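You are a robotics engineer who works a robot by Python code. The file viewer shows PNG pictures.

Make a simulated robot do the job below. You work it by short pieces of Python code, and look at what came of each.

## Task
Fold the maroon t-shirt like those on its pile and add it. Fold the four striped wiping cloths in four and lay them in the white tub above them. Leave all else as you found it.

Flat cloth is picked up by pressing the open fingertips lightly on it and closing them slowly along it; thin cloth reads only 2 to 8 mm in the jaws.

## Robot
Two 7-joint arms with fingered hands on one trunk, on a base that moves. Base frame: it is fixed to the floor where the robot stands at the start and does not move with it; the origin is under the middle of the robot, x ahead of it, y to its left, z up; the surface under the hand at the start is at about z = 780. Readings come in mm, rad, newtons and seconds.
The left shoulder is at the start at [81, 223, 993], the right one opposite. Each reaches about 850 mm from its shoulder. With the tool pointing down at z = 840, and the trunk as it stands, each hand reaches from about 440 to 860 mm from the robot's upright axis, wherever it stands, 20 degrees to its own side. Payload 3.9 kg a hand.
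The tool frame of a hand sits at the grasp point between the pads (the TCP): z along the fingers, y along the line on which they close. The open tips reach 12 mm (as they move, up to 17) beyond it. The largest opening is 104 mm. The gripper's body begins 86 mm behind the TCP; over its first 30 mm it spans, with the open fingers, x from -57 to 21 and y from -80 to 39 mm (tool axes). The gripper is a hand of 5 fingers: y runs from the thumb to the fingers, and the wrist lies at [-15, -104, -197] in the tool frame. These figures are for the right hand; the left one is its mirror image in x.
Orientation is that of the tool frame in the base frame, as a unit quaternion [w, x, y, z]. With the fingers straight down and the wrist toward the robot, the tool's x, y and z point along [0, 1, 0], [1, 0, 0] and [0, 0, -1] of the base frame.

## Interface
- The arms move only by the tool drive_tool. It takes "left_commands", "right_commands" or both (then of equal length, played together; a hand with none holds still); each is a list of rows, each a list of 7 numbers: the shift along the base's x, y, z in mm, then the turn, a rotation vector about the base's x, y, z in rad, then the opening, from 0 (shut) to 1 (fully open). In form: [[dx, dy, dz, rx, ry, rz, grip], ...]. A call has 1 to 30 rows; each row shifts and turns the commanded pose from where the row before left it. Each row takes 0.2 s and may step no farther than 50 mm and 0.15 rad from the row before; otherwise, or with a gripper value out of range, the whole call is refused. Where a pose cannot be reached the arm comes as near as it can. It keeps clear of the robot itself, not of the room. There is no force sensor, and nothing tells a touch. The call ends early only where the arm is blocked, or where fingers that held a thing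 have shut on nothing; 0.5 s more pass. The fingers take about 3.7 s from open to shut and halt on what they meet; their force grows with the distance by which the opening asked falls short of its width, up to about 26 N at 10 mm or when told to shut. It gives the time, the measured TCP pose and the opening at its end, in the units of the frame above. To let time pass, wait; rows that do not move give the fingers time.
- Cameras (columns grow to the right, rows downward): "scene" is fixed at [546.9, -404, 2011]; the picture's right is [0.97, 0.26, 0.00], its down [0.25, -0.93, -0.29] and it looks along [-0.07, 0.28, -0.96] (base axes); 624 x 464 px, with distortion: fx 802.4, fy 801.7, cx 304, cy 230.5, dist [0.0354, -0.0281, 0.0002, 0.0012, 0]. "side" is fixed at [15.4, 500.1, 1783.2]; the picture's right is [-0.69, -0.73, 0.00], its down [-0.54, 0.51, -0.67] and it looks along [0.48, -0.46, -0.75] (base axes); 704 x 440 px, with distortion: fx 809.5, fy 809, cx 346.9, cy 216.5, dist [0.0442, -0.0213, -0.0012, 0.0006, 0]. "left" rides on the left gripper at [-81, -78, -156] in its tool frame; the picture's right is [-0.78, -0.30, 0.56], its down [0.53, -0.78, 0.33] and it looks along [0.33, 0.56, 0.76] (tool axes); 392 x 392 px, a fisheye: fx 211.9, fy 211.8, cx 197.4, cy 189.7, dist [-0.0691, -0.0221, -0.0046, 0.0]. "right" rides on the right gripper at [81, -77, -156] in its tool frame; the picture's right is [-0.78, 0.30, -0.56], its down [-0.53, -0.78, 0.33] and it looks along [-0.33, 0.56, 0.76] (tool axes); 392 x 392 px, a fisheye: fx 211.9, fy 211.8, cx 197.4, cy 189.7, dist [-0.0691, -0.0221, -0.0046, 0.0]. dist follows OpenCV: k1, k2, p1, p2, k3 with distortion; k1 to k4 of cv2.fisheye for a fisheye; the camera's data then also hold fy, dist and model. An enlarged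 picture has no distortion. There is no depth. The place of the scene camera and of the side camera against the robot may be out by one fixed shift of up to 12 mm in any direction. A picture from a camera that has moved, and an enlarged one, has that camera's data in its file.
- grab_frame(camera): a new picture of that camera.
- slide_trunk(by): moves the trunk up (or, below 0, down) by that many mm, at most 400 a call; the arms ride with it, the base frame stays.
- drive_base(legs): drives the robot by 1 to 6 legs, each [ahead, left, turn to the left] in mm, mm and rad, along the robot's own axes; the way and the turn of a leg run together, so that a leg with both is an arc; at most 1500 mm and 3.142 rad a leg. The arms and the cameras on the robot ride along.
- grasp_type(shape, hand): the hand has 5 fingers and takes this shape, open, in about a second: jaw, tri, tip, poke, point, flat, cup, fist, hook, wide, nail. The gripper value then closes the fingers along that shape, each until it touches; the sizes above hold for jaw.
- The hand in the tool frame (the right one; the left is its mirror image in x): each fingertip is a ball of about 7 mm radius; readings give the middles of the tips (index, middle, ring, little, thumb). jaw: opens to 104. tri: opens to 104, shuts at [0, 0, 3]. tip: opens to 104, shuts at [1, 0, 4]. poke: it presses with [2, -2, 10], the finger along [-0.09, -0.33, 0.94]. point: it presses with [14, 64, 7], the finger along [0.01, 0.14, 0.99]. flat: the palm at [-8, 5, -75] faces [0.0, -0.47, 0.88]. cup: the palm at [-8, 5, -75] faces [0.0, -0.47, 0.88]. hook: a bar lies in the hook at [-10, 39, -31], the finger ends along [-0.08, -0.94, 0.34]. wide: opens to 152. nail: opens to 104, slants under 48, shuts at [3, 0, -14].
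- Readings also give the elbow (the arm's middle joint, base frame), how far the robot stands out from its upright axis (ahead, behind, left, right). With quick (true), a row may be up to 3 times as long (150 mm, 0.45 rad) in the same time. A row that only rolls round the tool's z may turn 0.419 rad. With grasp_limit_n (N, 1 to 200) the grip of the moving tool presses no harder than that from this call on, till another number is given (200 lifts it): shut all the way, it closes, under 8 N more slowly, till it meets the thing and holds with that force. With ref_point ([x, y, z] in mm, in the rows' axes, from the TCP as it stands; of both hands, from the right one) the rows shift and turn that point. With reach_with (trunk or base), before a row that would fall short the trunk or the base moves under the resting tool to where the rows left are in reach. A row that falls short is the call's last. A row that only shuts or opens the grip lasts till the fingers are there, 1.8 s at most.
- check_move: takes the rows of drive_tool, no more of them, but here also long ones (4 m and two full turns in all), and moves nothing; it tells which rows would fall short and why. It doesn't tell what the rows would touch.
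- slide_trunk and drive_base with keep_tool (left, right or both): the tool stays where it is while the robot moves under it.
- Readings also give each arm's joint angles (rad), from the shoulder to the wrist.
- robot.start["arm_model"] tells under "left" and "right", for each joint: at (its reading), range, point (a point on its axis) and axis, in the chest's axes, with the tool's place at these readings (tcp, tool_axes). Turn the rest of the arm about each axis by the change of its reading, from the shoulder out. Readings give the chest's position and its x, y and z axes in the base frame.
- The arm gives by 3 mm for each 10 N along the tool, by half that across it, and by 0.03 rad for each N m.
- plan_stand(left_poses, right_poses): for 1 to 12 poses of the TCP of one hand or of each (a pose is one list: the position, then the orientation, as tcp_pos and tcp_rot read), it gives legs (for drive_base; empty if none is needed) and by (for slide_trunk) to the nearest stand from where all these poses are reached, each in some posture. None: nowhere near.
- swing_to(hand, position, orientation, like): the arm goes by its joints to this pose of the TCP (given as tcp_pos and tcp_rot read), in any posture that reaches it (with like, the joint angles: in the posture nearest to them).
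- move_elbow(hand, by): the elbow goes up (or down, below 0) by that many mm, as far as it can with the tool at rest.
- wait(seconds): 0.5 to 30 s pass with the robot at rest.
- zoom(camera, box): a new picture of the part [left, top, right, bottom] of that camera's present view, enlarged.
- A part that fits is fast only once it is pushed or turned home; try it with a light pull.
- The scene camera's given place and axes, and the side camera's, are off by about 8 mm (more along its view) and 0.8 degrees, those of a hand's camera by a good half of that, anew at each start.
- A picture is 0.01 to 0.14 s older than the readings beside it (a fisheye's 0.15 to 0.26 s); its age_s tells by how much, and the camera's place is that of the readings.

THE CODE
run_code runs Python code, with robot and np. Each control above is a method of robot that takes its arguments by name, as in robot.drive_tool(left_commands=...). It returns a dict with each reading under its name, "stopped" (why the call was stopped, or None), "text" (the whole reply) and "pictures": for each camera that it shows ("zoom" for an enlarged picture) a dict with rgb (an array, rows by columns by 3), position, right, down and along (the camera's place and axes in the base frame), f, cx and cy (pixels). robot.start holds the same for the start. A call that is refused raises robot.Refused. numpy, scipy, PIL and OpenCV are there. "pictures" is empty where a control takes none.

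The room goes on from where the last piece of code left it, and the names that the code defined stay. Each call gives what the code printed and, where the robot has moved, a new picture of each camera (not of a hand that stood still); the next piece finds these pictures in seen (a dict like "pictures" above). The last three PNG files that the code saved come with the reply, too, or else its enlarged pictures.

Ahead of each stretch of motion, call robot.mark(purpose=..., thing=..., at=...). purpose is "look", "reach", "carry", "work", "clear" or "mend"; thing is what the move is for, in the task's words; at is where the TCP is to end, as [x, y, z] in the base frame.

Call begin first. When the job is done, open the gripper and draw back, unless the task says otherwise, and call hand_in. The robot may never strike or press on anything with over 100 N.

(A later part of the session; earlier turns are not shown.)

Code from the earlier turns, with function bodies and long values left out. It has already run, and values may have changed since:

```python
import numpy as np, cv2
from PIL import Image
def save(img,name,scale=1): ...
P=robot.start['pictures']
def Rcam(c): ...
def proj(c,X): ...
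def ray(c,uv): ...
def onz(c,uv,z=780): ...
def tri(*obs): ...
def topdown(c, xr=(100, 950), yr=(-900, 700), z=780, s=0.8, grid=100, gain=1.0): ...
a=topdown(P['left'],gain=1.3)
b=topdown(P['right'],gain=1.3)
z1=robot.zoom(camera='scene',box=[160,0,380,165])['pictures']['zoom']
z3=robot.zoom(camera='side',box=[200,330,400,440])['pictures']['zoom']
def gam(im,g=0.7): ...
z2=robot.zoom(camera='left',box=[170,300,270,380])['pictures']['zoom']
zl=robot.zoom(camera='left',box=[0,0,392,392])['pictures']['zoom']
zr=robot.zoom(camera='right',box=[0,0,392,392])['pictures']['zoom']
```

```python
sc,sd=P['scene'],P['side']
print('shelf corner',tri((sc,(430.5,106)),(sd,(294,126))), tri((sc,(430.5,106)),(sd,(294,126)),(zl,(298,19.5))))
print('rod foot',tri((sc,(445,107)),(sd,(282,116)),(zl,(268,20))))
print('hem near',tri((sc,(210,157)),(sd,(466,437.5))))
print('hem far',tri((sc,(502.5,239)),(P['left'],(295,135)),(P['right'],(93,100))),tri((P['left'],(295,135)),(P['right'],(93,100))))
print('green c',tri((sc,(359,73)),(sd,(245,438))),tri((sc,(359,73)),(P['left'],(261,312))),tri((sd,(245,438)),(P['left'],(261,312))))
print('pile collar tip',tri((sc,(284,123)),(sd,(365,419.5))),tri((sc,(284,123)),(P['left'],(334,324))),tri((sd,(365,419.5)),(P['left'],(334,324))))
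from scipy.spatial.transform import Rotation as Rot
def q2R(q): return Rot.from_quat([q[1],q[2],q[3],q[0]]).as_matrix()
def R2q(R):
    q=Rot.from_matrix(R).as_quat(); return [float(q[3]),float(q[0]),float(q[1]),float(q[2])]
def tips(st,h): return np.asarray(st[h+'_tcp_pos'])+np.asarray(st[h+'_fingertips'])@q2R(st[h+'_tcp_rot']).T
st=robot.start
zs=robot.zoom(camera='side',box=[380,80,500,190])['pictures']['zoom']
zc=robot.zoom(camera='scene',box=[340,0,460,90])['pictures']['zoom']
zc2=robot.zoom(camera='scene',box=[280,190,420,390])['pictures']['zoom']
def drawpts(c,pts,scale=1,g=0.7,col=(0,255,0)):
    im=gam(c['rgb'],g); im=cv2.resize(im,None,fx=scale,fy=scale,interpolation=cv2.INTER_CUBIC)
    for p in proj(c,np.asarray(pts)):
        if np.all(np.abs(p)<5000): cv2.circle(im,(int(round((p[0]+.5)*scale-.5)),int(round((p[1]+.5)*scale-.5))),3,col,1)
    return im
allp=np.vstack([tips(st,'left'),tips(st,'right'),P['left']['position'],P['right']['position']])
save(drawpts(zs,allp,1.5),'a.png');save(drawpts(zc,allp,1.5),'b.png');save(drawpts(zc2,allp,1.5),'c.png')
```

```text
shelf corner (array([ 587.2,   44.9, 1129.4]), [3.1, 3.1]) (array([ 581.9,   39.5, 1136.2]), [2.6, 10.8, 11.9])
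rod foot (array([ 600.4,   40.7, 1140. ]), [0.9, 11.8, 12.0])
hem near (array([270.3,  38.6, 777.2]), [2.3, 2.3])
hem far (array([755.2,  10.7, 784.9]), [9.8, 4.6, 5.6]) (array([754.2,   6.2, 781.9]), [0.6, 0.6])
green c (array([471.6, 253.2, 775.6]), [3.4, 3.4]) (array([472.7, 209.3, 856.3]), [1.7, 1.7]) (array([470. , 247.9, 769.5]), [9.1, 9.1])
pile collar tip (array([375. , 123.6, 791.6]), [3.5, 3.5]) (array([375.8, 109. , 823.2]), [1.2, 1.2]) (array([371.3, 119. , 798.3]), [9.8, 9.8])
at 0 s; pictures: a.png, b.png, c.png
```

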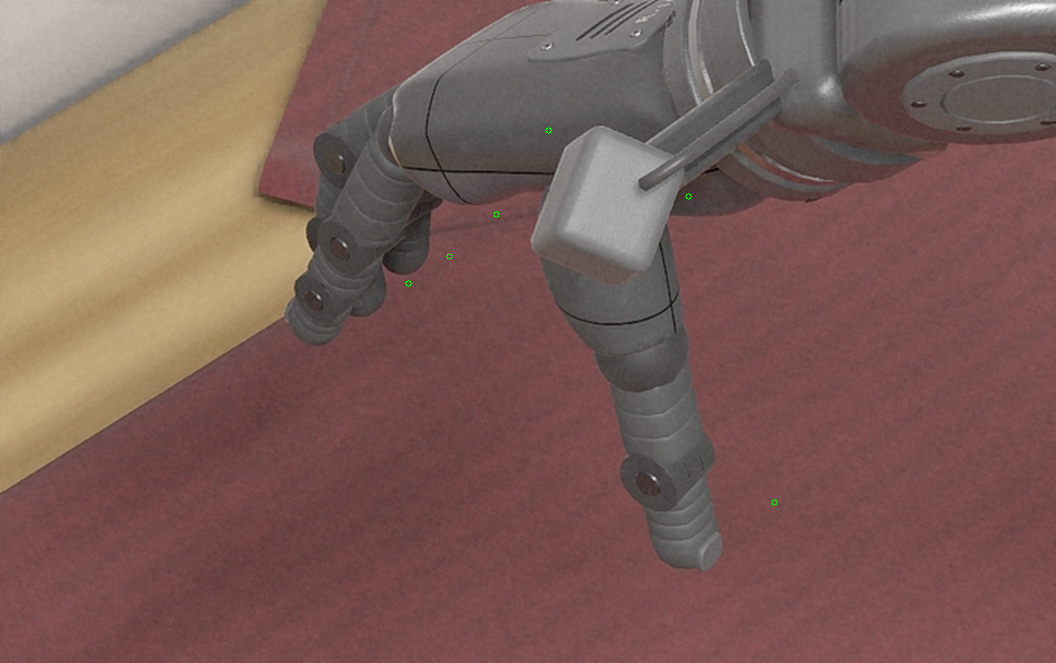

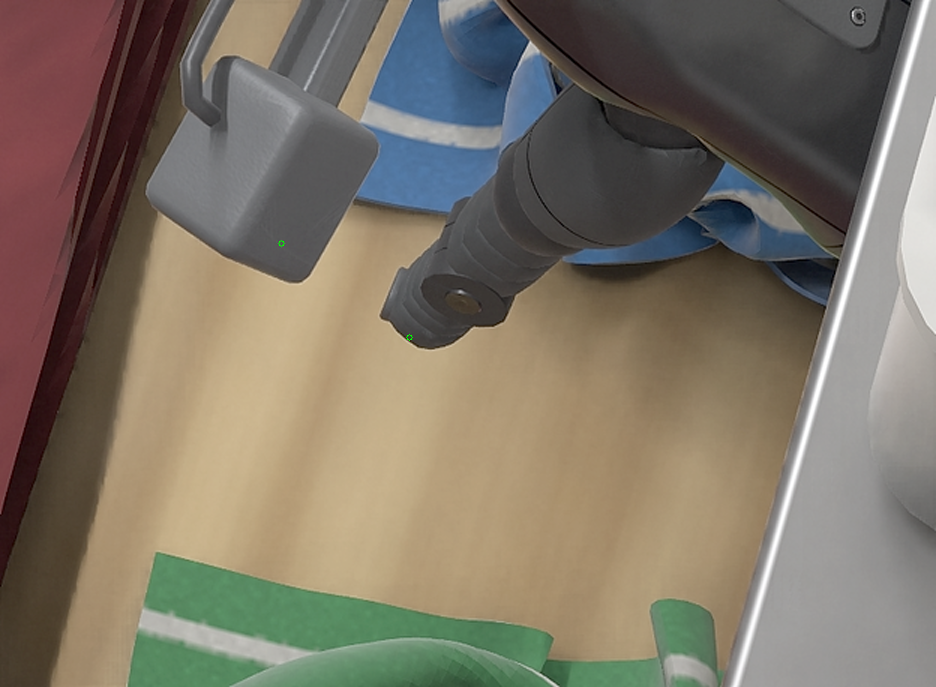

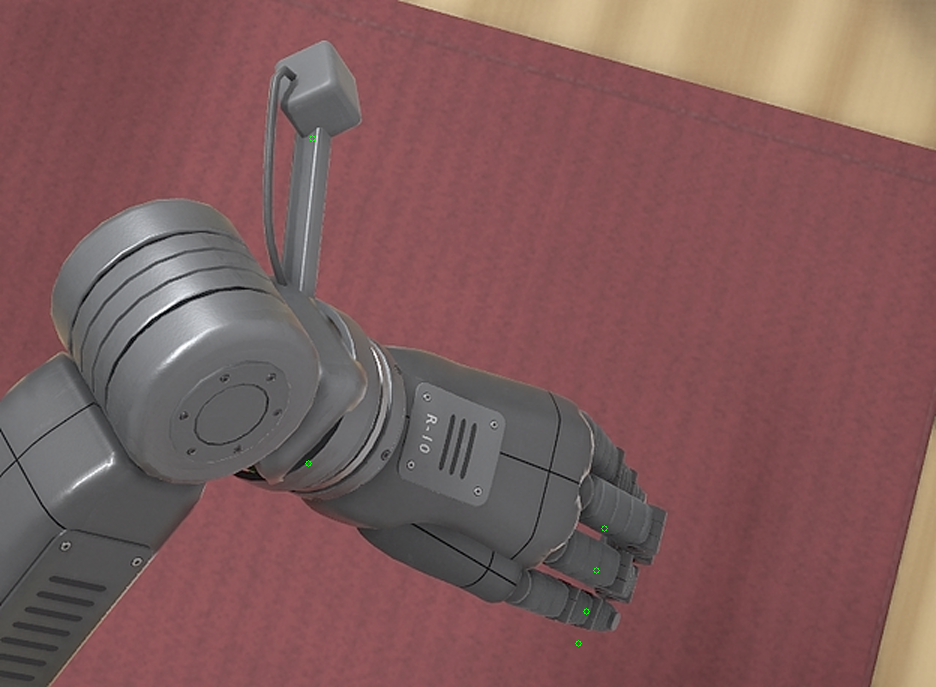

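```python
def zoomat(cam,u,v,r=25):
    W,H={'scene':(624,464),'side':(704,440),'left':(392,392),'right':(392,392)}[cam]
    l=int(np.clip(u-r,0,W-2*r)); t=int(np.clip(v-r,0,H-2*r))
    z=robot.zoom(camera=cam,box=[l,t,l+2*r,t+2*r])['pictures']['zoom']; z['cam']=cam; return z
def sheet(zs,name,size=330,ncol=4,g=0.7):
    tiles=[]
    for i,z in enumerate(zs):
        im=gam(z['rgb'],g); h,w=im.shape[:2]; s=size/max(h,w); z['s']=s
        im=cv2.resize(im,None,fx=s,fy=s,interpolation=cv2.INTER_AREA if s<1 else cv2.INTER_CUBIC)
        t=np.zeros((size,size,3),np.uint8); t[:im.shape[0],:im.shape[1]]=im[:size,:size]
        cv2.putText(t,str(i),(3,14),0,0.5,(255,255,0),1); tiles.append(t)
    while len(tiles)%ncol: tiles.append(np.zeros((size,size,3),np.uint8))
    save(np.vstack([np.hstack(tiles[i:i+ncol]) for i in range(0,len(tiles),ncol)]),name)
ZS=[zoomat('scene',210,157),zoomat('side',466,437),zoomat('scene',502,239),zoomat('left',295,135),
zoomat('right',93,100),zoomat('scene',359,73),zoomat('side',245,438),zoomat('left',261,312),
zoomat('scene',422,177),zoomat('side',268,308),zoomat('left',305,208),zoomat('right',22,130),
zoomat('scene',284,123),zoomat('side',365,419),zoomat('left',334,324),zoomat('side',397,111)]
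sheet(ZS,'s.png')
print([(z['rgb'].shape,z['f']) for z in ZS])
```

```text
[((458, 624, 3), 7355.6), ((442, 704, 3), 7181.8), ((458, 624, 3), 7367.6), ((392, 392, 3), 1050.1), ((392, 392, 3), 813.5), ((458, 624, 3), 7367.6), ((442, 704, 3), 7181.8), ((392, 392, 3), 779.9), ((458, 624, 3), 7355.6), ((442, 704, 3), 7146.6), ((392, 392, 3), 1093.3), ((392, 392, 3), 203.0), ((458, 624, 3), 7367.6), ((442, 704, 3), 7181.8), ((392, 392, 3), 269.1), ((442, 704, 3), 7158.3)]
at 0 s; pictures: s.png
```

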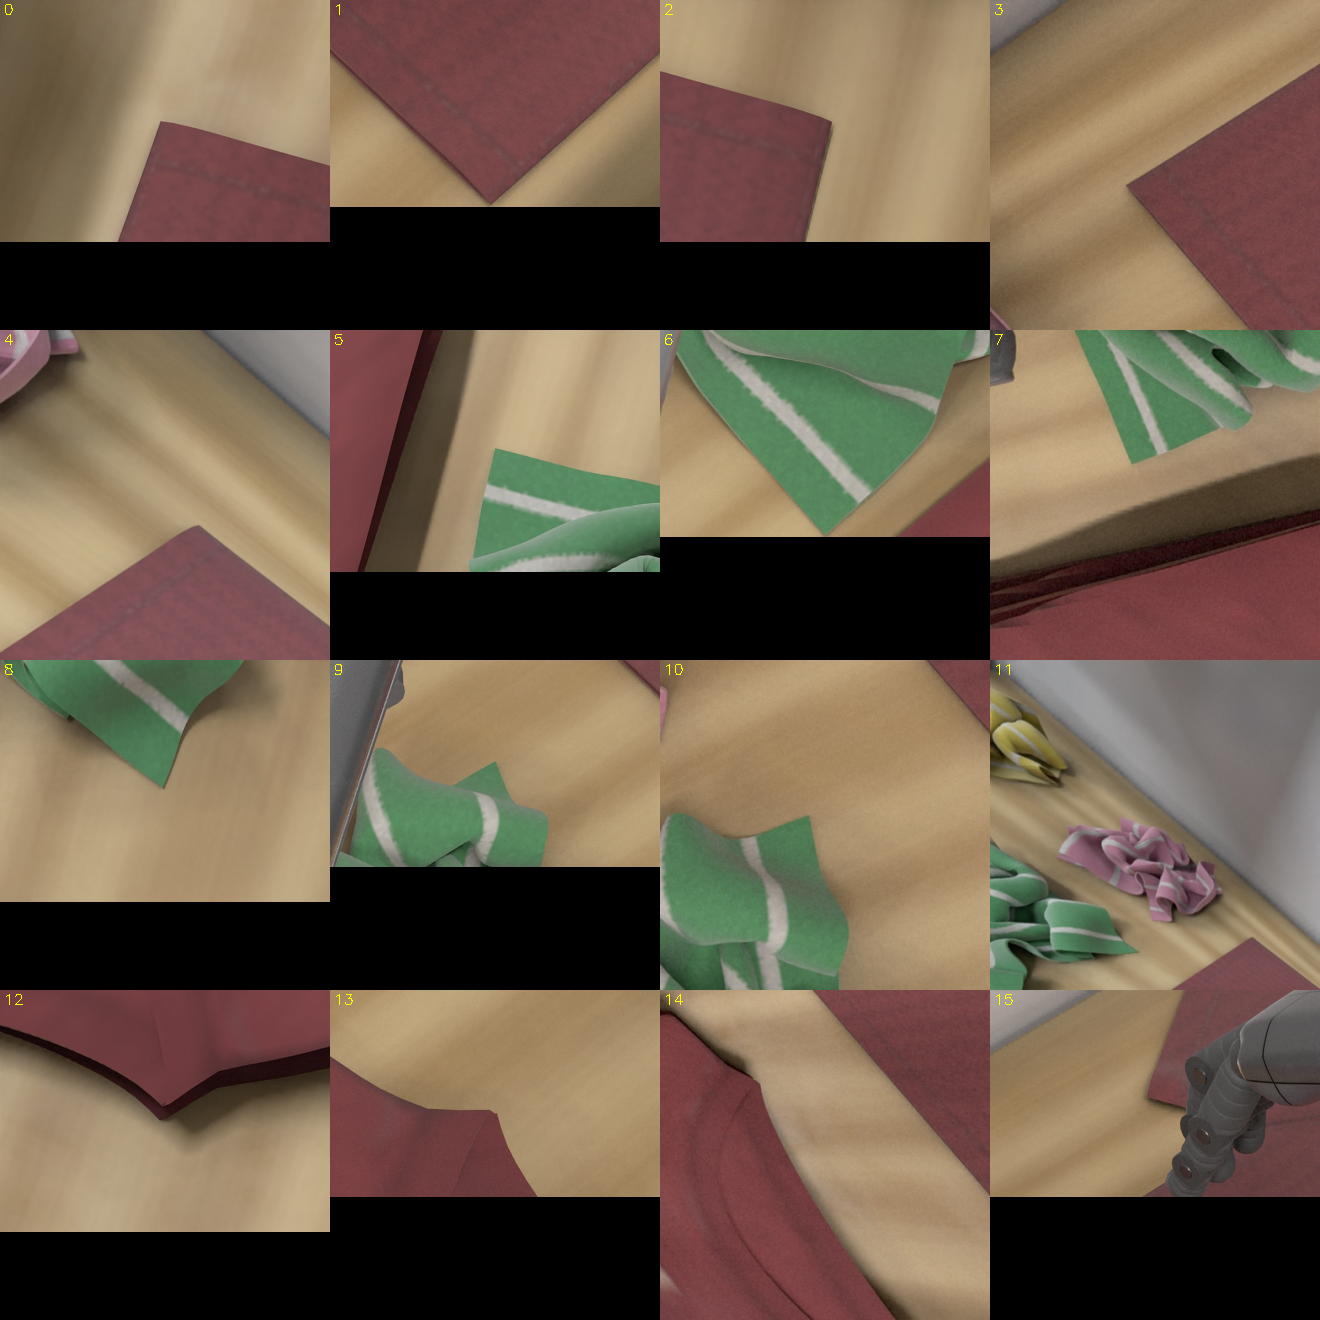

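```python
from scipy.optimize import least_squares
def sp(ZS,i,u,v,size=330,ncol=4):
    z=ZS[i]; return z,((u-(i%ncol)*size+.5)/z['s']-.5,(v-(i//ncol)*size+.5)/z['s']-.5)
OBS=[] # (camname, cam dict, uv, landmark, sigma_rad)
def ob(name,c,uv,lm,sig=0.001): OBS.append((name,{k:v for k,v in c.items() if k!='rgb'},uv,lm,sig))
for i,u,v,lm in [(0,161,122,'hemN'),(1,491,203,'hemN'),(2,831,122,'hemF'),(3,1127,185,'hemF'),(4,199,525,'hemF'),
  (5,495,449,'g1'),(6,826,535,'g1'),(7,1131,464,'g1'),(8,164,788,'g2'),(9,496,762,'g2'),(10,808,816,'g2'),(11,1138,951,'g2'),
  (12,165,1105,'collar'),(13,495,1112,'collar'),(14,758,1083,'collar'),(15,1148,1099,'slvF')]:
    z,uv=sp(ZS,i,u,v); ob(z['cam'],z,uv,lm,0.0007 if z['cam'] in('scene','side') else 0.002)
ob('left',zl,(710/2,166/2),'slvF',0.004)
ob('left',zl,(597/2,39/2),'shelf',0.02); ob('scene',sc,(430.5,106.5),'shelf',0.002); ob('side',sd,(294,126),'shelf',0.002)
tr,tl=tips(st,'right'),tips(st,'left')
ob('side',zs,(686/1.5,541/1.5),tr[4],0.0015); ob('side',zs,(314/1.5,320/1.5),tr[0],0.0015); ob('side',zs,(405/1.5,251/1.5),tr[3],0.0015)
ob('scene',zc,(420/1.5,322/1.5),tl[4],0.0015)
ob('scene',zc2,(600/1.5,613/1.5),tr[3],0.003)
CORR={n:np.zeros(6) for n in ['scene','side','left','right']}
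def corr(name,c,p=None):
    p=CORR[name] if p is None else p
    R=Rcam(c); R2=Rot.from_rotvec(p[:3]).as_matrix()@R
    d=dict(c); d['right'],d['down'],d['along']=R2; d['position']=np.asarray(c['position'])+R.T@p[3:]; return d
ONTAB={'hemN':3,'hemF':3,'g1':2,'g2':2,'slvF':3}
def BA(verbose=True):
    names=list(CORR); lms=sorted({o[3] for o in OBS if isinstance(o[3],str)})
    X0=[]
    for l in lms:
        os_=[(o[1],o[2]) for o in OBS if isinstance(o[3],str) and o[3]==l]
        X0.append(tri(*os_)[0] if len(os_)>1 else onz(*os_[0]))
    x0=np.concatenate([np.zeros(24),[780.],np.ravel(X0)])
    def res(x):
        r=[]
        for i,n in enumerate(names):
            p=x[6*i:6*i+6]; r+=list(p[:3]/(0.009 if i<2 else 0.005))+list(p[3:]/(8 if i<2 else 3))
        r.append((x[24]-TZ0[0])/TZ0[1])
        L={l:x[25+3*i:28+3*i] for i,l in enumerate(lms)}
        for l in lms:
            if l in ONTAB: r.append((L[l][2]-x[24]-ONTAB[l])/1.5)
        for n,c,uv,lm,sig in OBS:
            cc=corr(n,c,x[6*names.index(n):6*names.index(n)+6]); X=L[lm] if isinstance(lm,str) else lm
            d=X-cc['position']; d/=np.linalg.norm(d); r+=list((d-ray(cc,uv))/sig)
        return np.array(r)
    s=least_squares(res,x0,x_scale=np.r_[np.tile([.01,.01,.01,5,5,5],4),5,np.full(3*len(lms),5)])
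    for i,n in enumerate(names): CORR[n]=s.x[6*i:6*i+6]
    L={l:s.x[25+3*i:28+3*i].round(1) for i,l in enumerate(lms)}
    if verbose:
        print({n:CORR[n].round(4) for n in names},'table',s.x[24],'cost',s.cost); print(L)
        print(np.linalg.norm(s.fun[-3*len(OBS):].reshape(-1,3),axis=1).round(1))
    return L
TZ0=(780,5)
L=BA()
```

```text
{'scene': array([ 3.60000e-03,  6.10000e-03, -1.14000e-02, -1.93000e+00,
        2.42410e+00, -1.34611e+01]), 'side': array([-1.36000e-02, -1.47000e-02, -8.10000e-03,  5.25430e+00,
        1.73560e+00, -1.31266e+01]), 'left': array([-3.1000e-03, -3.0000e-03, -2.9000e-03, -3.2637e+00, -3.0349e+00,
       -2.9822e+00]), 'right': array([-3.8000e-03, -2.4000e-03, -1.1000e-03,  1.0571e+00, -3.0785e+00,
        1.7198e+00])} table 785.277318876109 cost 70.01351509502065
{'collar': array([367.4, 109.4, 806.8]), 'g1': array([465.3, 237.3, 786.9]), 'g2': array([608.2,  75.8, 788.5]), 'hemF': array([755.5,   5.7, 788.1]), 'hemN': array([260.8,  25.7, 788.2]), 'shelf': array([ 580.8,   27.3, 1142.5]), 'slvF': array([ 790.8, -397.3,  788.2])}
[0.4 0.3 0.6 0.2 0.7 0.2 0.4 0.5 0.7 1.  0.7 0.7 0.3 0.3 0.3 0.2 0.6 0.7
 0.6 0.1 3.5 3.7 9.1 1.9 0.5]
at 0 s; pictures: none, as the robot has not moved
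```

```python
o=OBS[-3]; OBS[-3]=(o[0],o[1],o[2],tr[2],o[4])
L=BA()
def C(name,c=None):
    c=(seen[name] if c is None else c); return corr(name,c)
a=topdown(C('scene',sc),xr=(50,950),z=783,gain=1.2); b=topdown(C('side',sd),xr=(50,950),z=783,gain=1.3)
c_=topdown(C('left',zl),xr=(50,950),z=783,gain=1.3); d=topdown(C('right',zr),xr=(50,950),z=783,gain=1.3)
save(np.vstack([a,b]),'a.png'); save(np.vstack([c_,d]),'b.png')
```

```text
{'scene': array([ 2.0000e-03,  5.6000e-03, -1.0500e-02, -1.8894e+00,  3.1805e+00,
       -9.1093e+00]), 'side': array([-6.5000e-03, -1.1000e-02, -6.3000e-03,  7.1800e+00, -1.6580e+00,
       -5.9267e+00]), 'left': array([-6.0000e-04, -4.0000e-04, -4.1000e-03, -2.4039e+00, -1.2381e+00,
        6.7200e-02]), 'right': array([-3.6000e-03, -9.0000e-04,  3.0000e-04, -7.5630e-01, -2.6859e+00,
        1.9115e+00])} table 781.9791333709954 cost 11.170224546340142
{'collar': array([367.4, 111.8, 804. ]), 'g1': array([464.8, 239.7, 783.8]), 'g2': array([607.8,  78.8, 784.5]), 'hemF': array([755.4,   8.5, 784.6]), 'hemN': array([261.3,  28. , 785.2]), 'shelf': array([ 580.4,   29.6, 1138.6]), 'slvF': array([ 787.8, -387.7,  785. ])}
[0.1 0.1 0.7 0.4 1.  0.2 0.1 0.3 1.  0.3 0.3 0.9 0.2 0.2 0.2 0.3 0.9 0.8
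 0.6 0.3 0.5 0.9 0.4 1.9 1. ]
at 0 s; pictures: a.png, b.png
```

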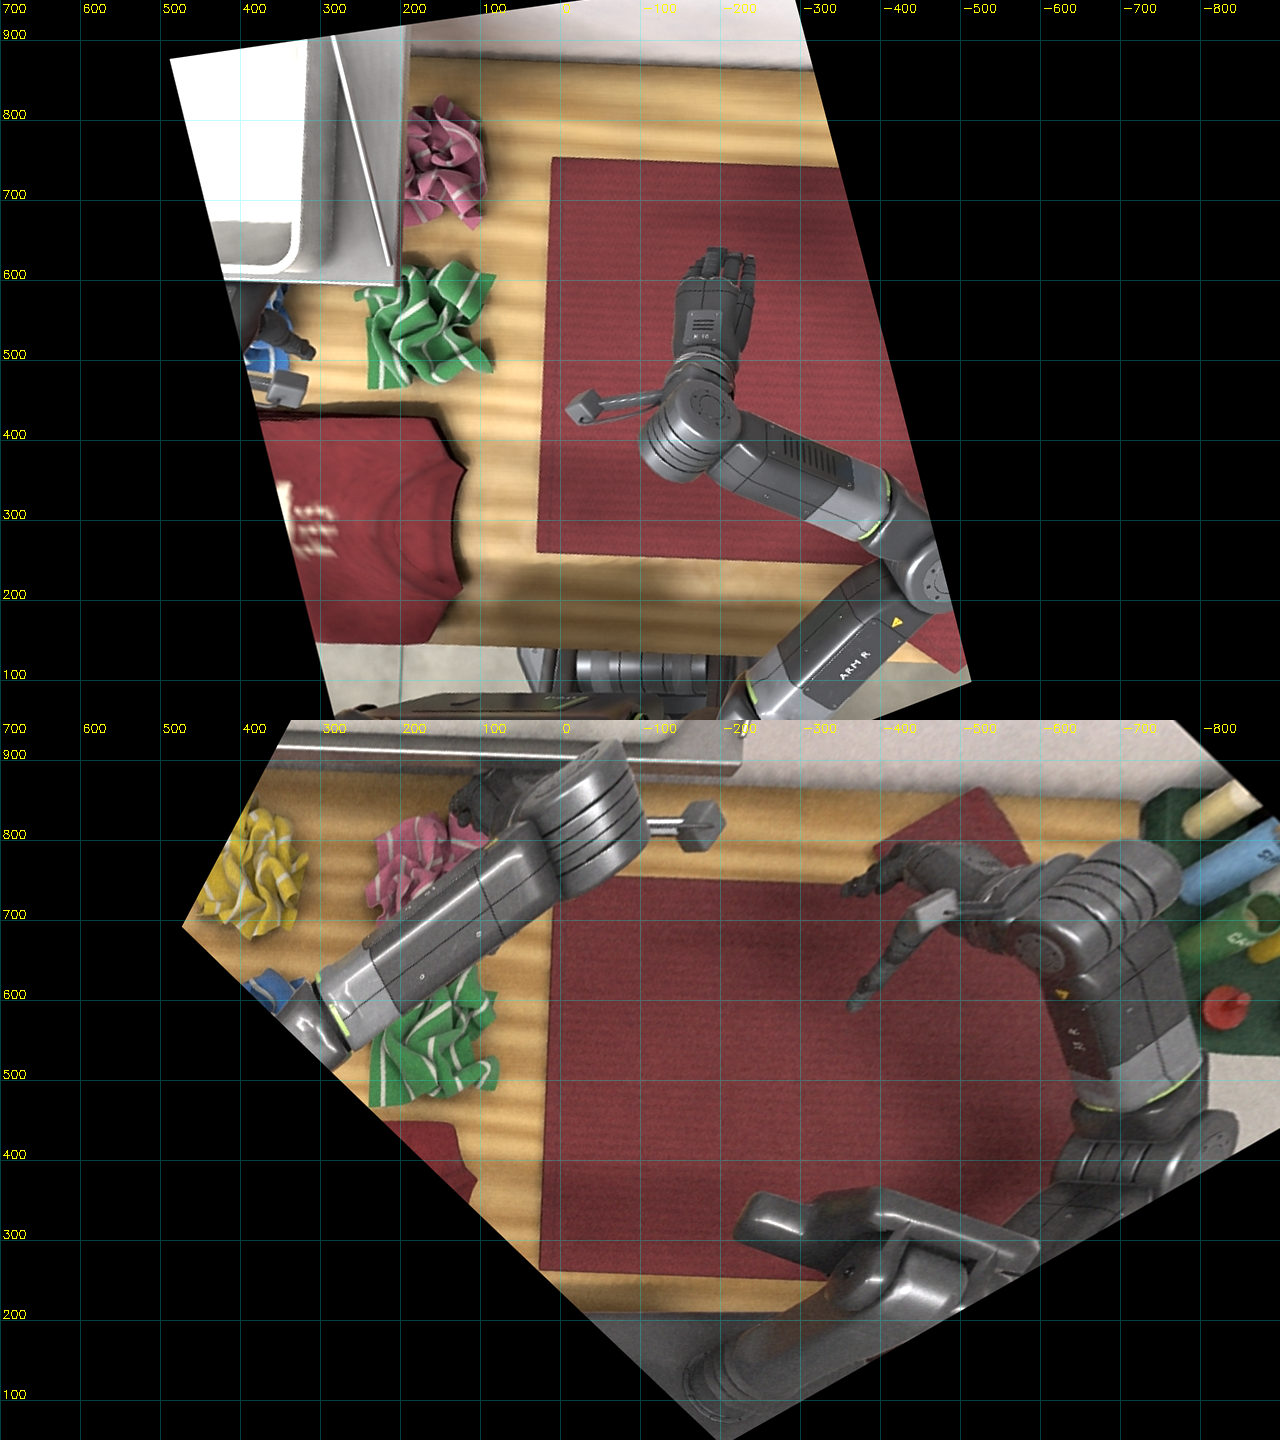

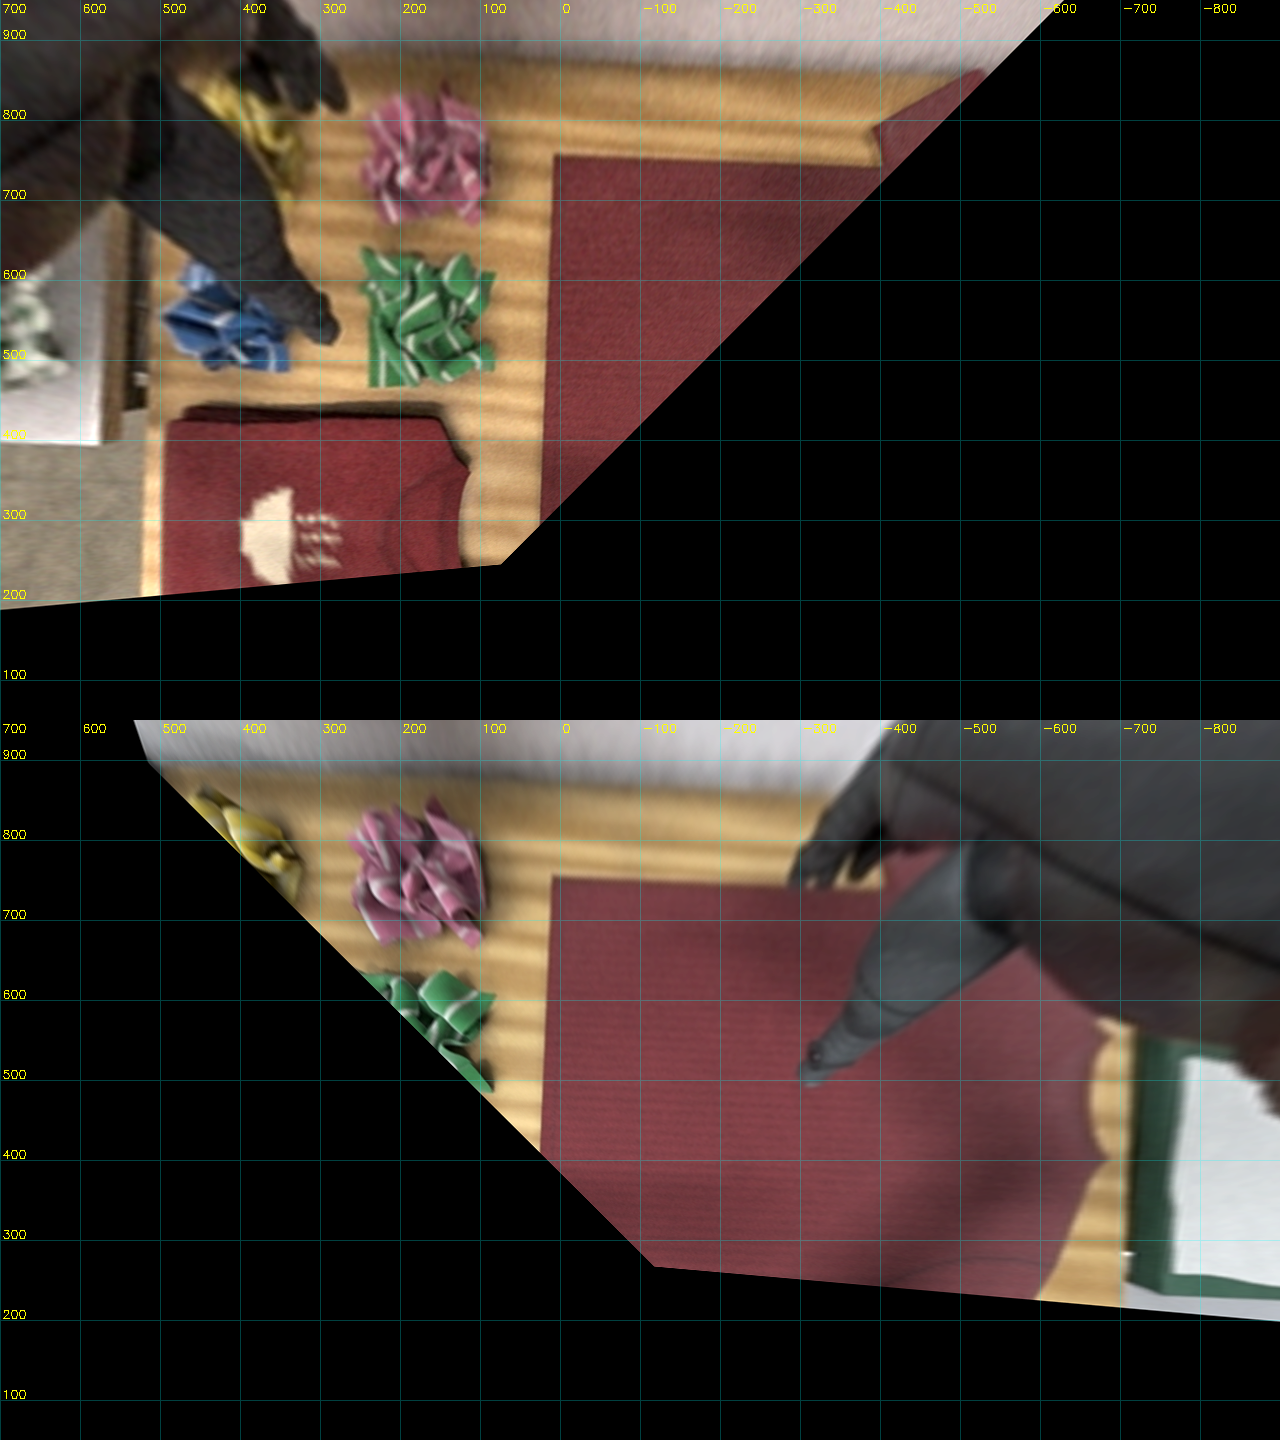

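```python
scC,sdC,zlC,zrC=C('scene',sc),C('side',sd),C('left',zl),C('right',zr)
z1C=C('scene',z1); z2C=C('left',z2)
for n,uv in [('near sh',(47,288)),('near collar',(176,421)),('far collar',(527,506)),('far sh',(714,440)),('near edge',(131,0)),('far edge',(822,0))]:
    print(n,onz(z1C,(uv[0]/1.5,uv[1]/1.5),804).round(1))
for n,uv in [('far fold corner',(144,284)),('far sh',(712,128)),('fold edge',(204,783))]:
    print(n,onz(z2C,(uv[0]/2,uv[1]/2),803).round(1))
print('table left edge',onz(z2C,(40,5),781).round(),onz(z2C,(84,391),781).round())
print('table near edge',onz(scC,(160,95),781).round(),onz(scC,(80,302),781).round(),onz(scC,(30,425),781).round())
print('wall',onz(scC,(597,160),781).round(),onz(scC,(537,460),781).round(),onz(sdC,(485,28),781).round())
print('near sleeve',onz(scC,(12,452),783).round(),'far sleeve',onz(sdC,(414,64),784).round())
# tub
print('tub rim',tri((scC,(461,43)),(sdC,(243,101))), )
AM=robot.start['arm_model']
def rotm(a,t): return Rot.from_rotvec(np.asarray(a)*t).as_matrix()
def fk(h,q,full=False):
    m=AM[h]; R=np.eye(3); t=np.zeros(3); pts=[]; axs=[]
    for i in range(7):
        a=np.array(m['axis'][i]); a=a/np.linalg.norm(a); p=np.array(m['point'][i])
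        pts.append(R@p+t); axs.append(R@a)
        th=q[i]-m['at'][i]; K=np.array([[0,-a[2],a[1]],[a[2],0,-a[0]],[-a[1],a[0],0]])
        Ri=np.eye(3)+np.sin(th)*K+(1-np.cos(th))*K@K
        t=R@(p-Ri@p)+t; R=R@Ri
    p=R@np.array(m['tcp'])+t; Rt=R@np.array(m['tool_axes']).T
    return (p,Rt,np.array(pts),np.array(axs)) if full else (p,Rt)
def chest(st): return np.array(st['chest position']),np.array(st['chest axes']).T
cp,cR=chest(st)
for h in('left','right'):
    p,R,pts,ax=fk(h,st[h+'_joint angles'],True); print(h,cp+cR@p,st[h+'_tcp_pos'],(cp+pts@cR.T).round())
```

```text
near sh [155.3 157.1 804. ]
near collar [222.5 113.5 804. ]
far collar [367.4 112.4 804. ]
far sh [431.9 158.2 804. ]
near edge [149.7 292.4 804. ]
far edge [427.1 362.4 804. ]
far fold corner [426.9 466.8 803. ]
far sh [428.6 149.  803. ]
fold edge [267.4 478.  803. ]
table left edge [577. 509. 781.] [253. 523. 781.]
table near edge [147. 118. 781.] [ 133. -255.  781.] [ 122. -451.  781.]
wall [879. 181. 781.] [ 864. -311.  781.] [ 848. -725.  781.]
near sleeve [ 110. -494.  783.] far sleeve [ 865. -523.  784.]
tub rim (array([ 596.9,   86.9, 1199.1]), [1.0, 1.0])
left [ 574.40800691  180.10826374 1017.94571093] [577.2, 179.9, 1015.3] [[  81.  154.  993.]
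 [  81.  223.  993.]
 [ 154.  286. 1011.]
 [ 334.  420. 1064.]
 [ 388.  356. 1115.]
 [ 470.  195. 1215.]
 [ 503.  195. 1171.]]
right [ 553.19470591 -222.23250248  955.59925638] [555.9, -222.8, 953.5] [[  81. -153.  993.]
 [  81. -223.  993.]
 [ 145. -297.  992.]
 [ 308. -459. 1002.]
 [ 364. -396. 1052.]
 [ 449. -237. 1153.]
 [ 482. -237. 1109.]]
at 0 s; pictures: none, as the robot has not moved
```

```python
za=robot.zoom(camera='side',box=[220,70,330,170])['pictures']['zoom']
zb=robot.zoom(camera='side',box=[370,20,510,120])['pictures']['zoom']
zd=robot.zoom(camera='side',box=[470,0,704,146])['pictures']['zoom']
save(gam(za['rgb']),'a.png',1.3);save(gam(zb['rgb']),'b.png',1.3);save(gam(zd['rgb']),'c.png',1.3)
```

```text
at 0 s; pictures: a.png, b.png, c.png
```

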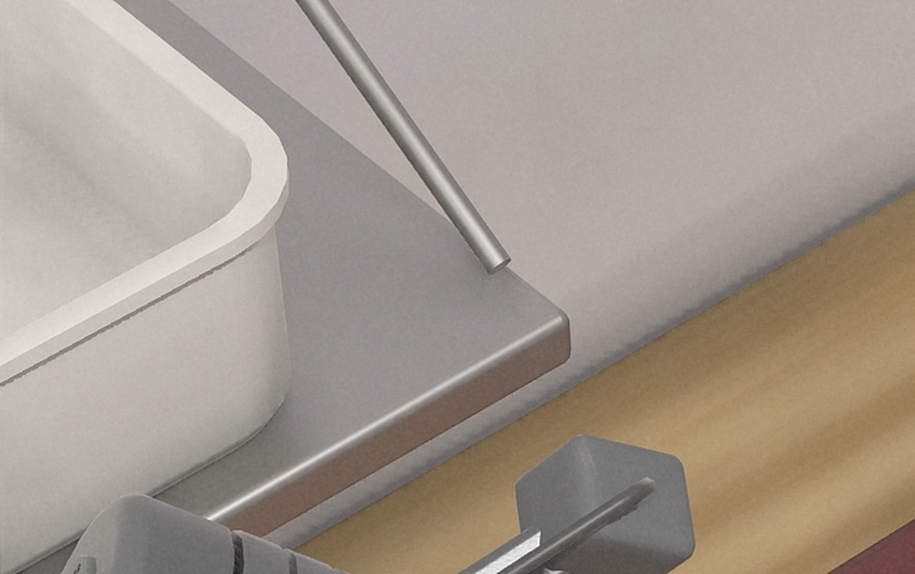

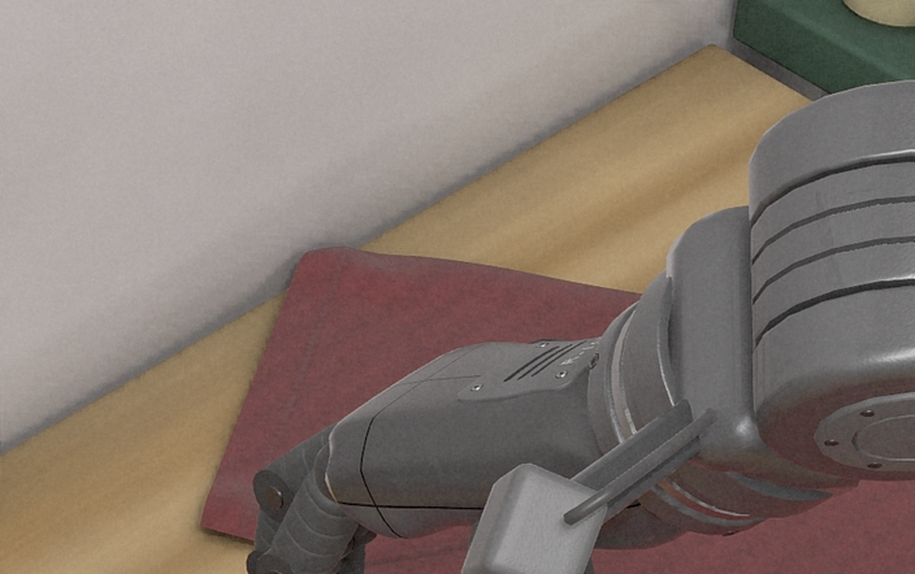

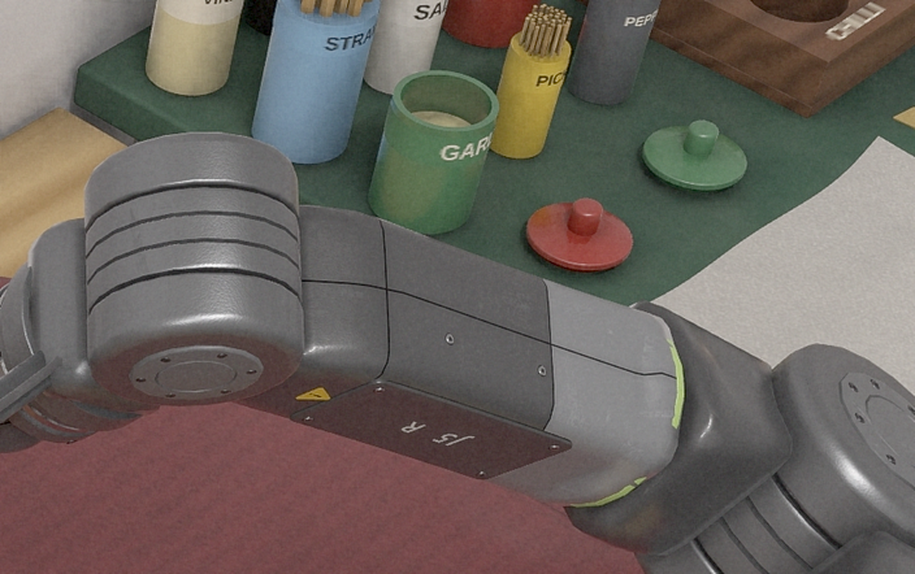

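```python
from scipy.interpolate import PchipInterpolator
R0=np.array([[0,1,0],[1,0,0],[0,0,-1.]]).T
def Rz(a): return rotm([0,0,1],np.radians(a))
def ORI(yaw=0,tilt=0,roll=0): return Rz(yaw)@rotm([0,1,0],-np.radians(tilt))@rotm([1,0,0],np.radians(roll))@R0
def dirv(a): return np.array([np.cos(np.radians(a)),np.sin(np.radians(a)),0])
def V(*a): return np.array(a,float)
ST=dict(robot.start); CMD={}
def sync(hs=('left','right'),g=False):
    for h in hs:
        gg=CMD[h][2] if h in CMD and not g else ST[h+'_gripper_width']/104
        CMD[h]=[np.array(ST[h+'_tcp_pos'],float),q2R(ST[h+'_tcp_rot']),min(1.,gg)]
sync()
for h in CMD: CMD[h][2]=1.0
def ypr(R):
    M=R@R0.T; y,t,r=Rot.from_matrix(M).as_euler('ZYX',degrees=True); return np.round([y,-t,r],1)
def show(r=None):
    r=ST if r is None else r
    print('t',r['t'],'stopped',r['stopped'],'base',r['robot x, y, heading'],'chest',r['chest position'])
    for h in('left','right'):
        print(' ',h,r[h+'_tcp_pos'],ypr(q2R(r[h+'_tcp_rot'])),'w',r[h+'_gripper_width'],'cmd',CMD[h][0].round(1),'elb',r[h+'_elbow'],'q',r[h+'_joint angles'])
def upd(r):
    ST.update({k:v for k,v in r.items() if k!='pictures'}); return r
def torows(start,poses):
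    rows=[]; p,R,g=start
    for p2,R2,g2 in poses:
        rows.append([float(x) for x in list(p2-p)+list(Rot.from_matrix(R2@R.T).as_rotvec())+[float(np.clip(g2,0,1))]]); p,R=p2,R2
    return rows
def curve(start,wps):
    # wps: (pos,R or None,grip or None); returns function of s in [0,n]
    ps=[start[0]];Rs=[start[1]];gs=[start[2]]
    for w in wps:
        ps.append(ps[-1] if w[0] is None else np.asarray(w[0],float)); Rs.append(Rs[-1] if len(w)<2 or w[1] is None else w[1]); gs.append(gs[-1] if len(w)<3 or w[2] is None else w[2])
    return np.array(ps),Rs,np.array(gs)
def plan(left=None,right=None,v=42,w=0.125,gv=0.055,ease=True,start=None):
    start=CMD if start is None else start
    hs={h:curve(start[h],x) for h,x in(('left',left),('right',right)) if x is not None}
    n=len(next(iter(hs.values()))[0])-1
    vs=np.broadcast_to(v,(n,))
    dur=np.zeros(n)
    for ps,Rs,gs in hs.values():
        assert len(ps)==n+1
        for i in range(n):
            dur[i]=max(dur[i],np.linalg.norm(ps[i+1]-ps[i])/vs[i],Rot.from_matrix(Rs[i+1]@Rs[i].T).magnitude()/w,abs(gs[i+1]-gs[i])/gv,0.3)
    T=np.r_[0,np.cumsum(dur)]; N=max(1,int(np.ceil(T[-1]+(1.0 if ease else 0))))
    while True:
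        if ease and N>=4:
            sp_=np.ones(N); sp_[0]=sp_[-1]=0.5; tt=np.cumsum(sp_)/sp_.sum()*T[-1]
        else: tt=np.arange(1,N+1)/N*T[-1]
        out={}; ok=True
        for h,(ps,Rs,gs) in hs.items():
            P_=PchipInterpolator(T,ps)(tt); G_=np.interp(tt,T,gs); RR=[]
            for t in tt:
                i=min(np.searchsorted(T,t,side='right')-1,n-1); s=(t-T[i])/dur[i]
                RR.append(Rot.from_rotvec(Rot.from_matrix(Rs[i+1]@Rs[i].T).as_rotvec()*s).as_matrix()@Rs[i])
            out[h]=list(zip(P_,RR,G_)); rows=np.array(torows(start[h],out[h]))
            if np.linalg.norm(rows[:,:3],axis=1).max()>49.5 or np.linalg.norm(rows[:,3:6],axis=1).max()>0.148: ok=False
        if ok: return out
        N+=1
def cat(*pls): return {h:sum([list(p[h]) for p in pls],[]) for h in pls[0]}
def endof(pl,start=None):
    d=dict(CMD if start is None else start); d.update({h:list(pl[h][-1]) for h in pl}); return d
LOG=[]
def run(pl,verbose=True,**kw):
    N=len(next(iter(pl.values()))); k=int(np.ceil(N/30)); edges=np.linspace(0,N,k+1).round().astype(int)
    for a,b in zip(edges[:-1],edges[1:]):
        args={h+'_commands':torows(CMD[h],pl[h][a:b]) for h in pl}
        r=upd(robot.drive_tool(**args,**kw)); LOG.append(r)
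        for h in pl: CMD[h]=list(pl[h][b-1])
        if r['stopped']:
            print('STOPPED',r['text']); sync(list(pl)); break
    if verbose: show()
    return r
def chk(pl,full=False):
    N=len(next(iter(pl.values()))); idx=sorted(set(np.linspace(0,N-1,min(N,30)).round().astype(int)))
    r=robot.check_move(**{h+'_commands':torows(CMD[h],[pl[h][i] for i in idx]) for h in pl})
    return r if full else r['text']
def tobase(p,R,b):
    # pose as it would have to be now, if the base stood at b=(x,y,heading rad)
    b0=ST['robot x, y, heading']; M=rotm([0,0,1],b0[2]-b[2])
    return M@(np.asarray(p,float)-V(b[0],b[1],0))+V(b0[0],b0[1],0),M@R
def chkb(b,left=None,right=None):
    a={}
    for h,x in(('left',left),('right',right)):
        if x is not None: a[h+'_commands']=torows(CMD[h],[tobase(p,R,b)+(CMD[h][2],) for p,R in x])
    return robot.check_move(**a)['text']
for b in [(0,-250,0),(-40,-250,0),(-80,-250,0)]:
    print(b,chkb(b,left=[(V(720,-25,850),ORI(10)),(V(720,-25,792),ORI(10)),(V(640,-20,850),ORI(5)),(V(575,-20,800),ORI(0))],
      right=[(V(805,-505,850),ORI(-10)),(V(805,-505,792),ORI(-10)),(V(630,-500,940),ORI(-10)),(V(465,-490,800),ORI(0))]))
```

```text
(0, -250, 0) every row is in reach
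left fingertips at the last pose, as now bent (base frame): [[631.0, 229.0, 798.0], [632.0, 246.0, 797.0], [633.0, 263.0, 801.0], [630.0, 278.0, 820.0], [514.0, 234.0, 799.0]]
right fingertips at the last pose, as now bent (base frame): [[523.0, -230.0, 798.0], [524.0, -247.0, 797.0], [524.0, -264.0, 801.0], [522.0, -279.0, 820.0], [406.0, -236.0, 799.0]]
(-40, -250, 0) right hand would fall short: row 1, 2 (row 1: the arm is stretched; short by 33.0 mm and 0.017 rad; another posture of the arm reaches the last pose; with reach_with the robot looks for a place from which the rows are in reach)
left fingertips at the last pose, as now bent (base frame): [[671.0, 229.0, 798.0], [672.0, 246.0, 797.0], [673.0, 263.0, 801.0], [670.0, 278.0, 820.0], [554.0, 234.0, 799.0]]
right fingertips at the last pose, as now bent (base frame): [[563.0, -230.0, 798.0], [564.0, -247.0, 797.0], [564.0, -264.0, 801.0], [562.0, -279.0, 820.0], [446.0, -236.0, 799.0]]
(-80, -250, 0) right hand would fall short: row 1, 2, 3 (row 1: the arm is stretched; short by 76.0 mm and 0.035 rad; another posture of the arm reaches the last pose; with reach_with the robot looks for a place from which the rows are in reach)
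left fingertips at the last pose, as now bent (base frame): [[711.0, 229.0, 798.0], [712.0, 246.0, 797.0], [713.0, 263.0, 801.0], [710.0, 278.0, 820.0], [594.0, 235.0, 799.0]]
right fingertips at the last pose, as now bent (base frame): [[603.0, -229.0, 798.0], [604.0, -246.0, 797.0], [604.0, -263.0, 801.0], [602.0, -279.0, 820.0], [486.0, -236.0, 799.0]]
at 0 s; pictures: scene, side
```

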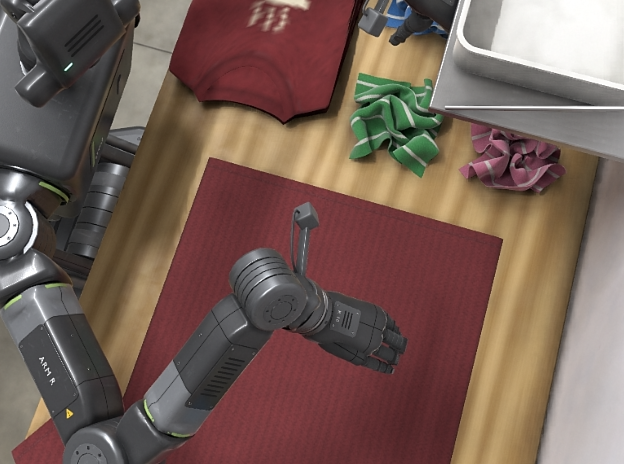

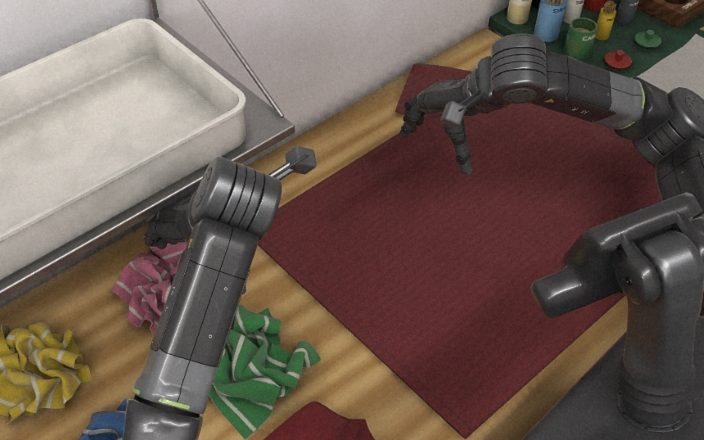

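```python
def leg(b):
    b0=ST['robot x, y, heading']; th=b[2]-b0[2]
    d=rotm([0,0,1],-(b0[2]+th/2))@V(b[0]-b0[0],b[1]-b0[1],0)
    if abs(th)>1e-6: d=d*(th/2)/np.sin(th/2)
    return [float(d[0]),float(d[1]),float(th)]
def base(*bs,**kw):
    legs=[]; keep=ST['robot x, y, heading']
    for b in bs:
        legs.append(leg(b)); ST['robot x, y, heading']=list(b)
    ST['robot x, y, heading']=keep
    r=upd(robot.drive_base(legs=legs,**kw)); LOG.append(r); sync(); show()
    if r['stopped']: print(r['text'])
    return r
b=(-5,-258,0.1)
t=chkb(b,left=[(V(720,-25,850),ORI(10)),(V(720,-25,792),ORI(10)),(V(640,-20,850),ORI(5)),(V(575,-20,800),ORI(0))],
      right=[(V(820,-505,850),ORI(-10)),(V(820,-505,792),ORI(-10)),(V(630,-500,940),ORI(-10)),(V(465,-490,800),ORI(0))])
print(t[:200]); print(leg(b))
if t.startswith('every'):
    robot.mark(purpose='reach',thing='far side of the maroon t-shirt',at=[812,-505,792])
    base(b)
```

```text
every row is in reach
left fingertips at the last pose, as now bent (base frame): [[657.0, 172.0, 798.0], [659.0, 189.0, 797.0], [662.0, 205.0, 801.0], [660.0, 221.0, 820.0], [541.0, 189.0, 799.0]]
ri
[-18.505164941791175, -259.8940967857417, 0.097]
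t 2.3 stopped None base [-5.2, -258.8, 0.097] chest [38.6, -257.3, 1002.0]
  left [550.9, -26.8, 1015.4] [ 5.6 -0.1  0.1] w 103.8 cmd [ 550.9  -26.8 1015.4] elb [286.0, 189.0, 1064.0] q [2.066, 0.7, -1.185, 1.689, 1.279, -1.719, 0.909]
  right [568.9, -429.8, 953.4] [ 5.5 -0.2  0.1] w 103.8 cmd [ 568.9 -429.8  953.4] elb [345.0, -689.0, 1002.0] q [1.815, 0.859, -1.025, 1.892, -1.955, 1.714, -2.251]
at 2 s; pictures: scene, right, left, side
```

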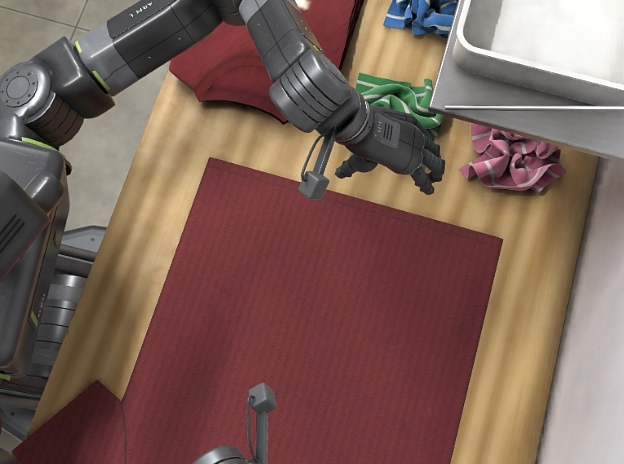

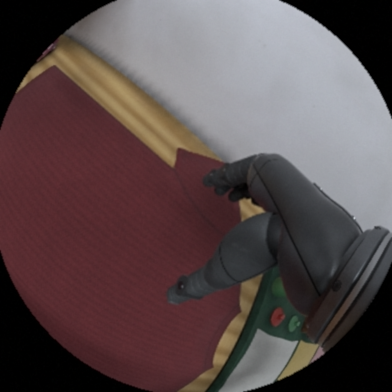

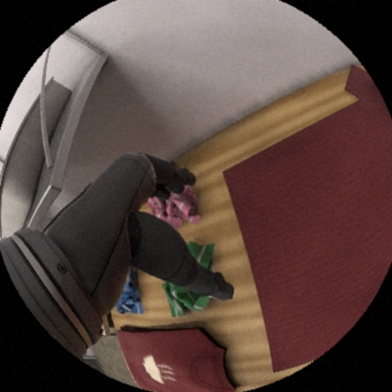

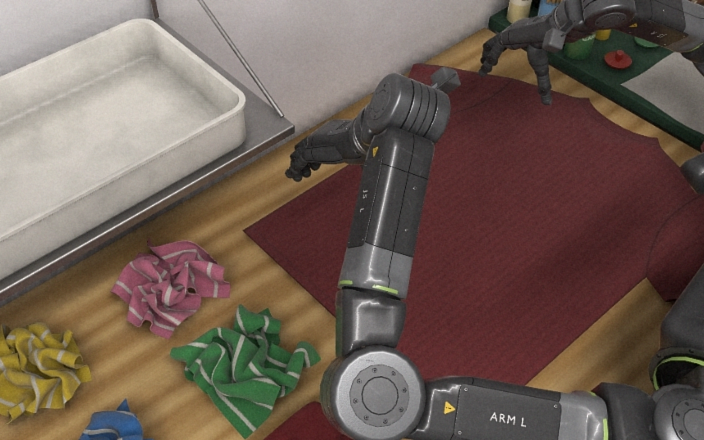

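```python
def zat(cam,X,r=25):
    c=robot.grab_frame(camera=cam)['pictures'][cam] if cam not in seen else seen[cam]
    uv=proj(C(cam,c),np.asarray(X,float)); return zoomat(cam,uv[0],uv[1],r)
def marksheet(ZS,pts,name,size=330,ncol=4,g=0.7):
    sheet(ZS,name,size,ncol,g); im=np.array(Image.open(name))
    for i,z in enumerate(ZS):
        for p in proj(C(z['cam'],z),np.asarray(pts,float)):
            u,v=(p+.5)*z['s']-.5
            if 0<=u<z['rgb'].shape[1]*z['s'] and 0<=v<z['rgb'].shape[0]*z['s']: cv2.circle(im,(int(round(u+(i%ncol)*size)),int(round(v+(i//ncol)*size))),3,(0,255,255),1)
    save(im,name)
tl=tips(ST,'left'); tr=tips(ST,'right')
ZS=[zat('left',L['hemF']),zat('right',L['hemF']),zat('side',L['hemF']),zat('left',L['hemN'],15),
    zat('right',L['slvF']),zat('left',L['slvF'],15),zat('side',L['slvF']),zat('left',L['g2']),
    zat('scene',tl[4]),zat('scene',tl[0]),zat('side',tr[4]),zat('side',tr[0]),
    zat('left',tl[4]),zat('right',tr[4]),zat('side',tl[0]),zat('side',L['g2'])]
marksheet(ZS,list(L.values())+list(tl)+list(tr),'s.png')
save(topdown(C('side'),xr=(50,950),yr=(-800,100),z=784,s=1.1,gain=1.5),'a.png')
```

```text
at 2 s; pictures: s.png, a.png
```

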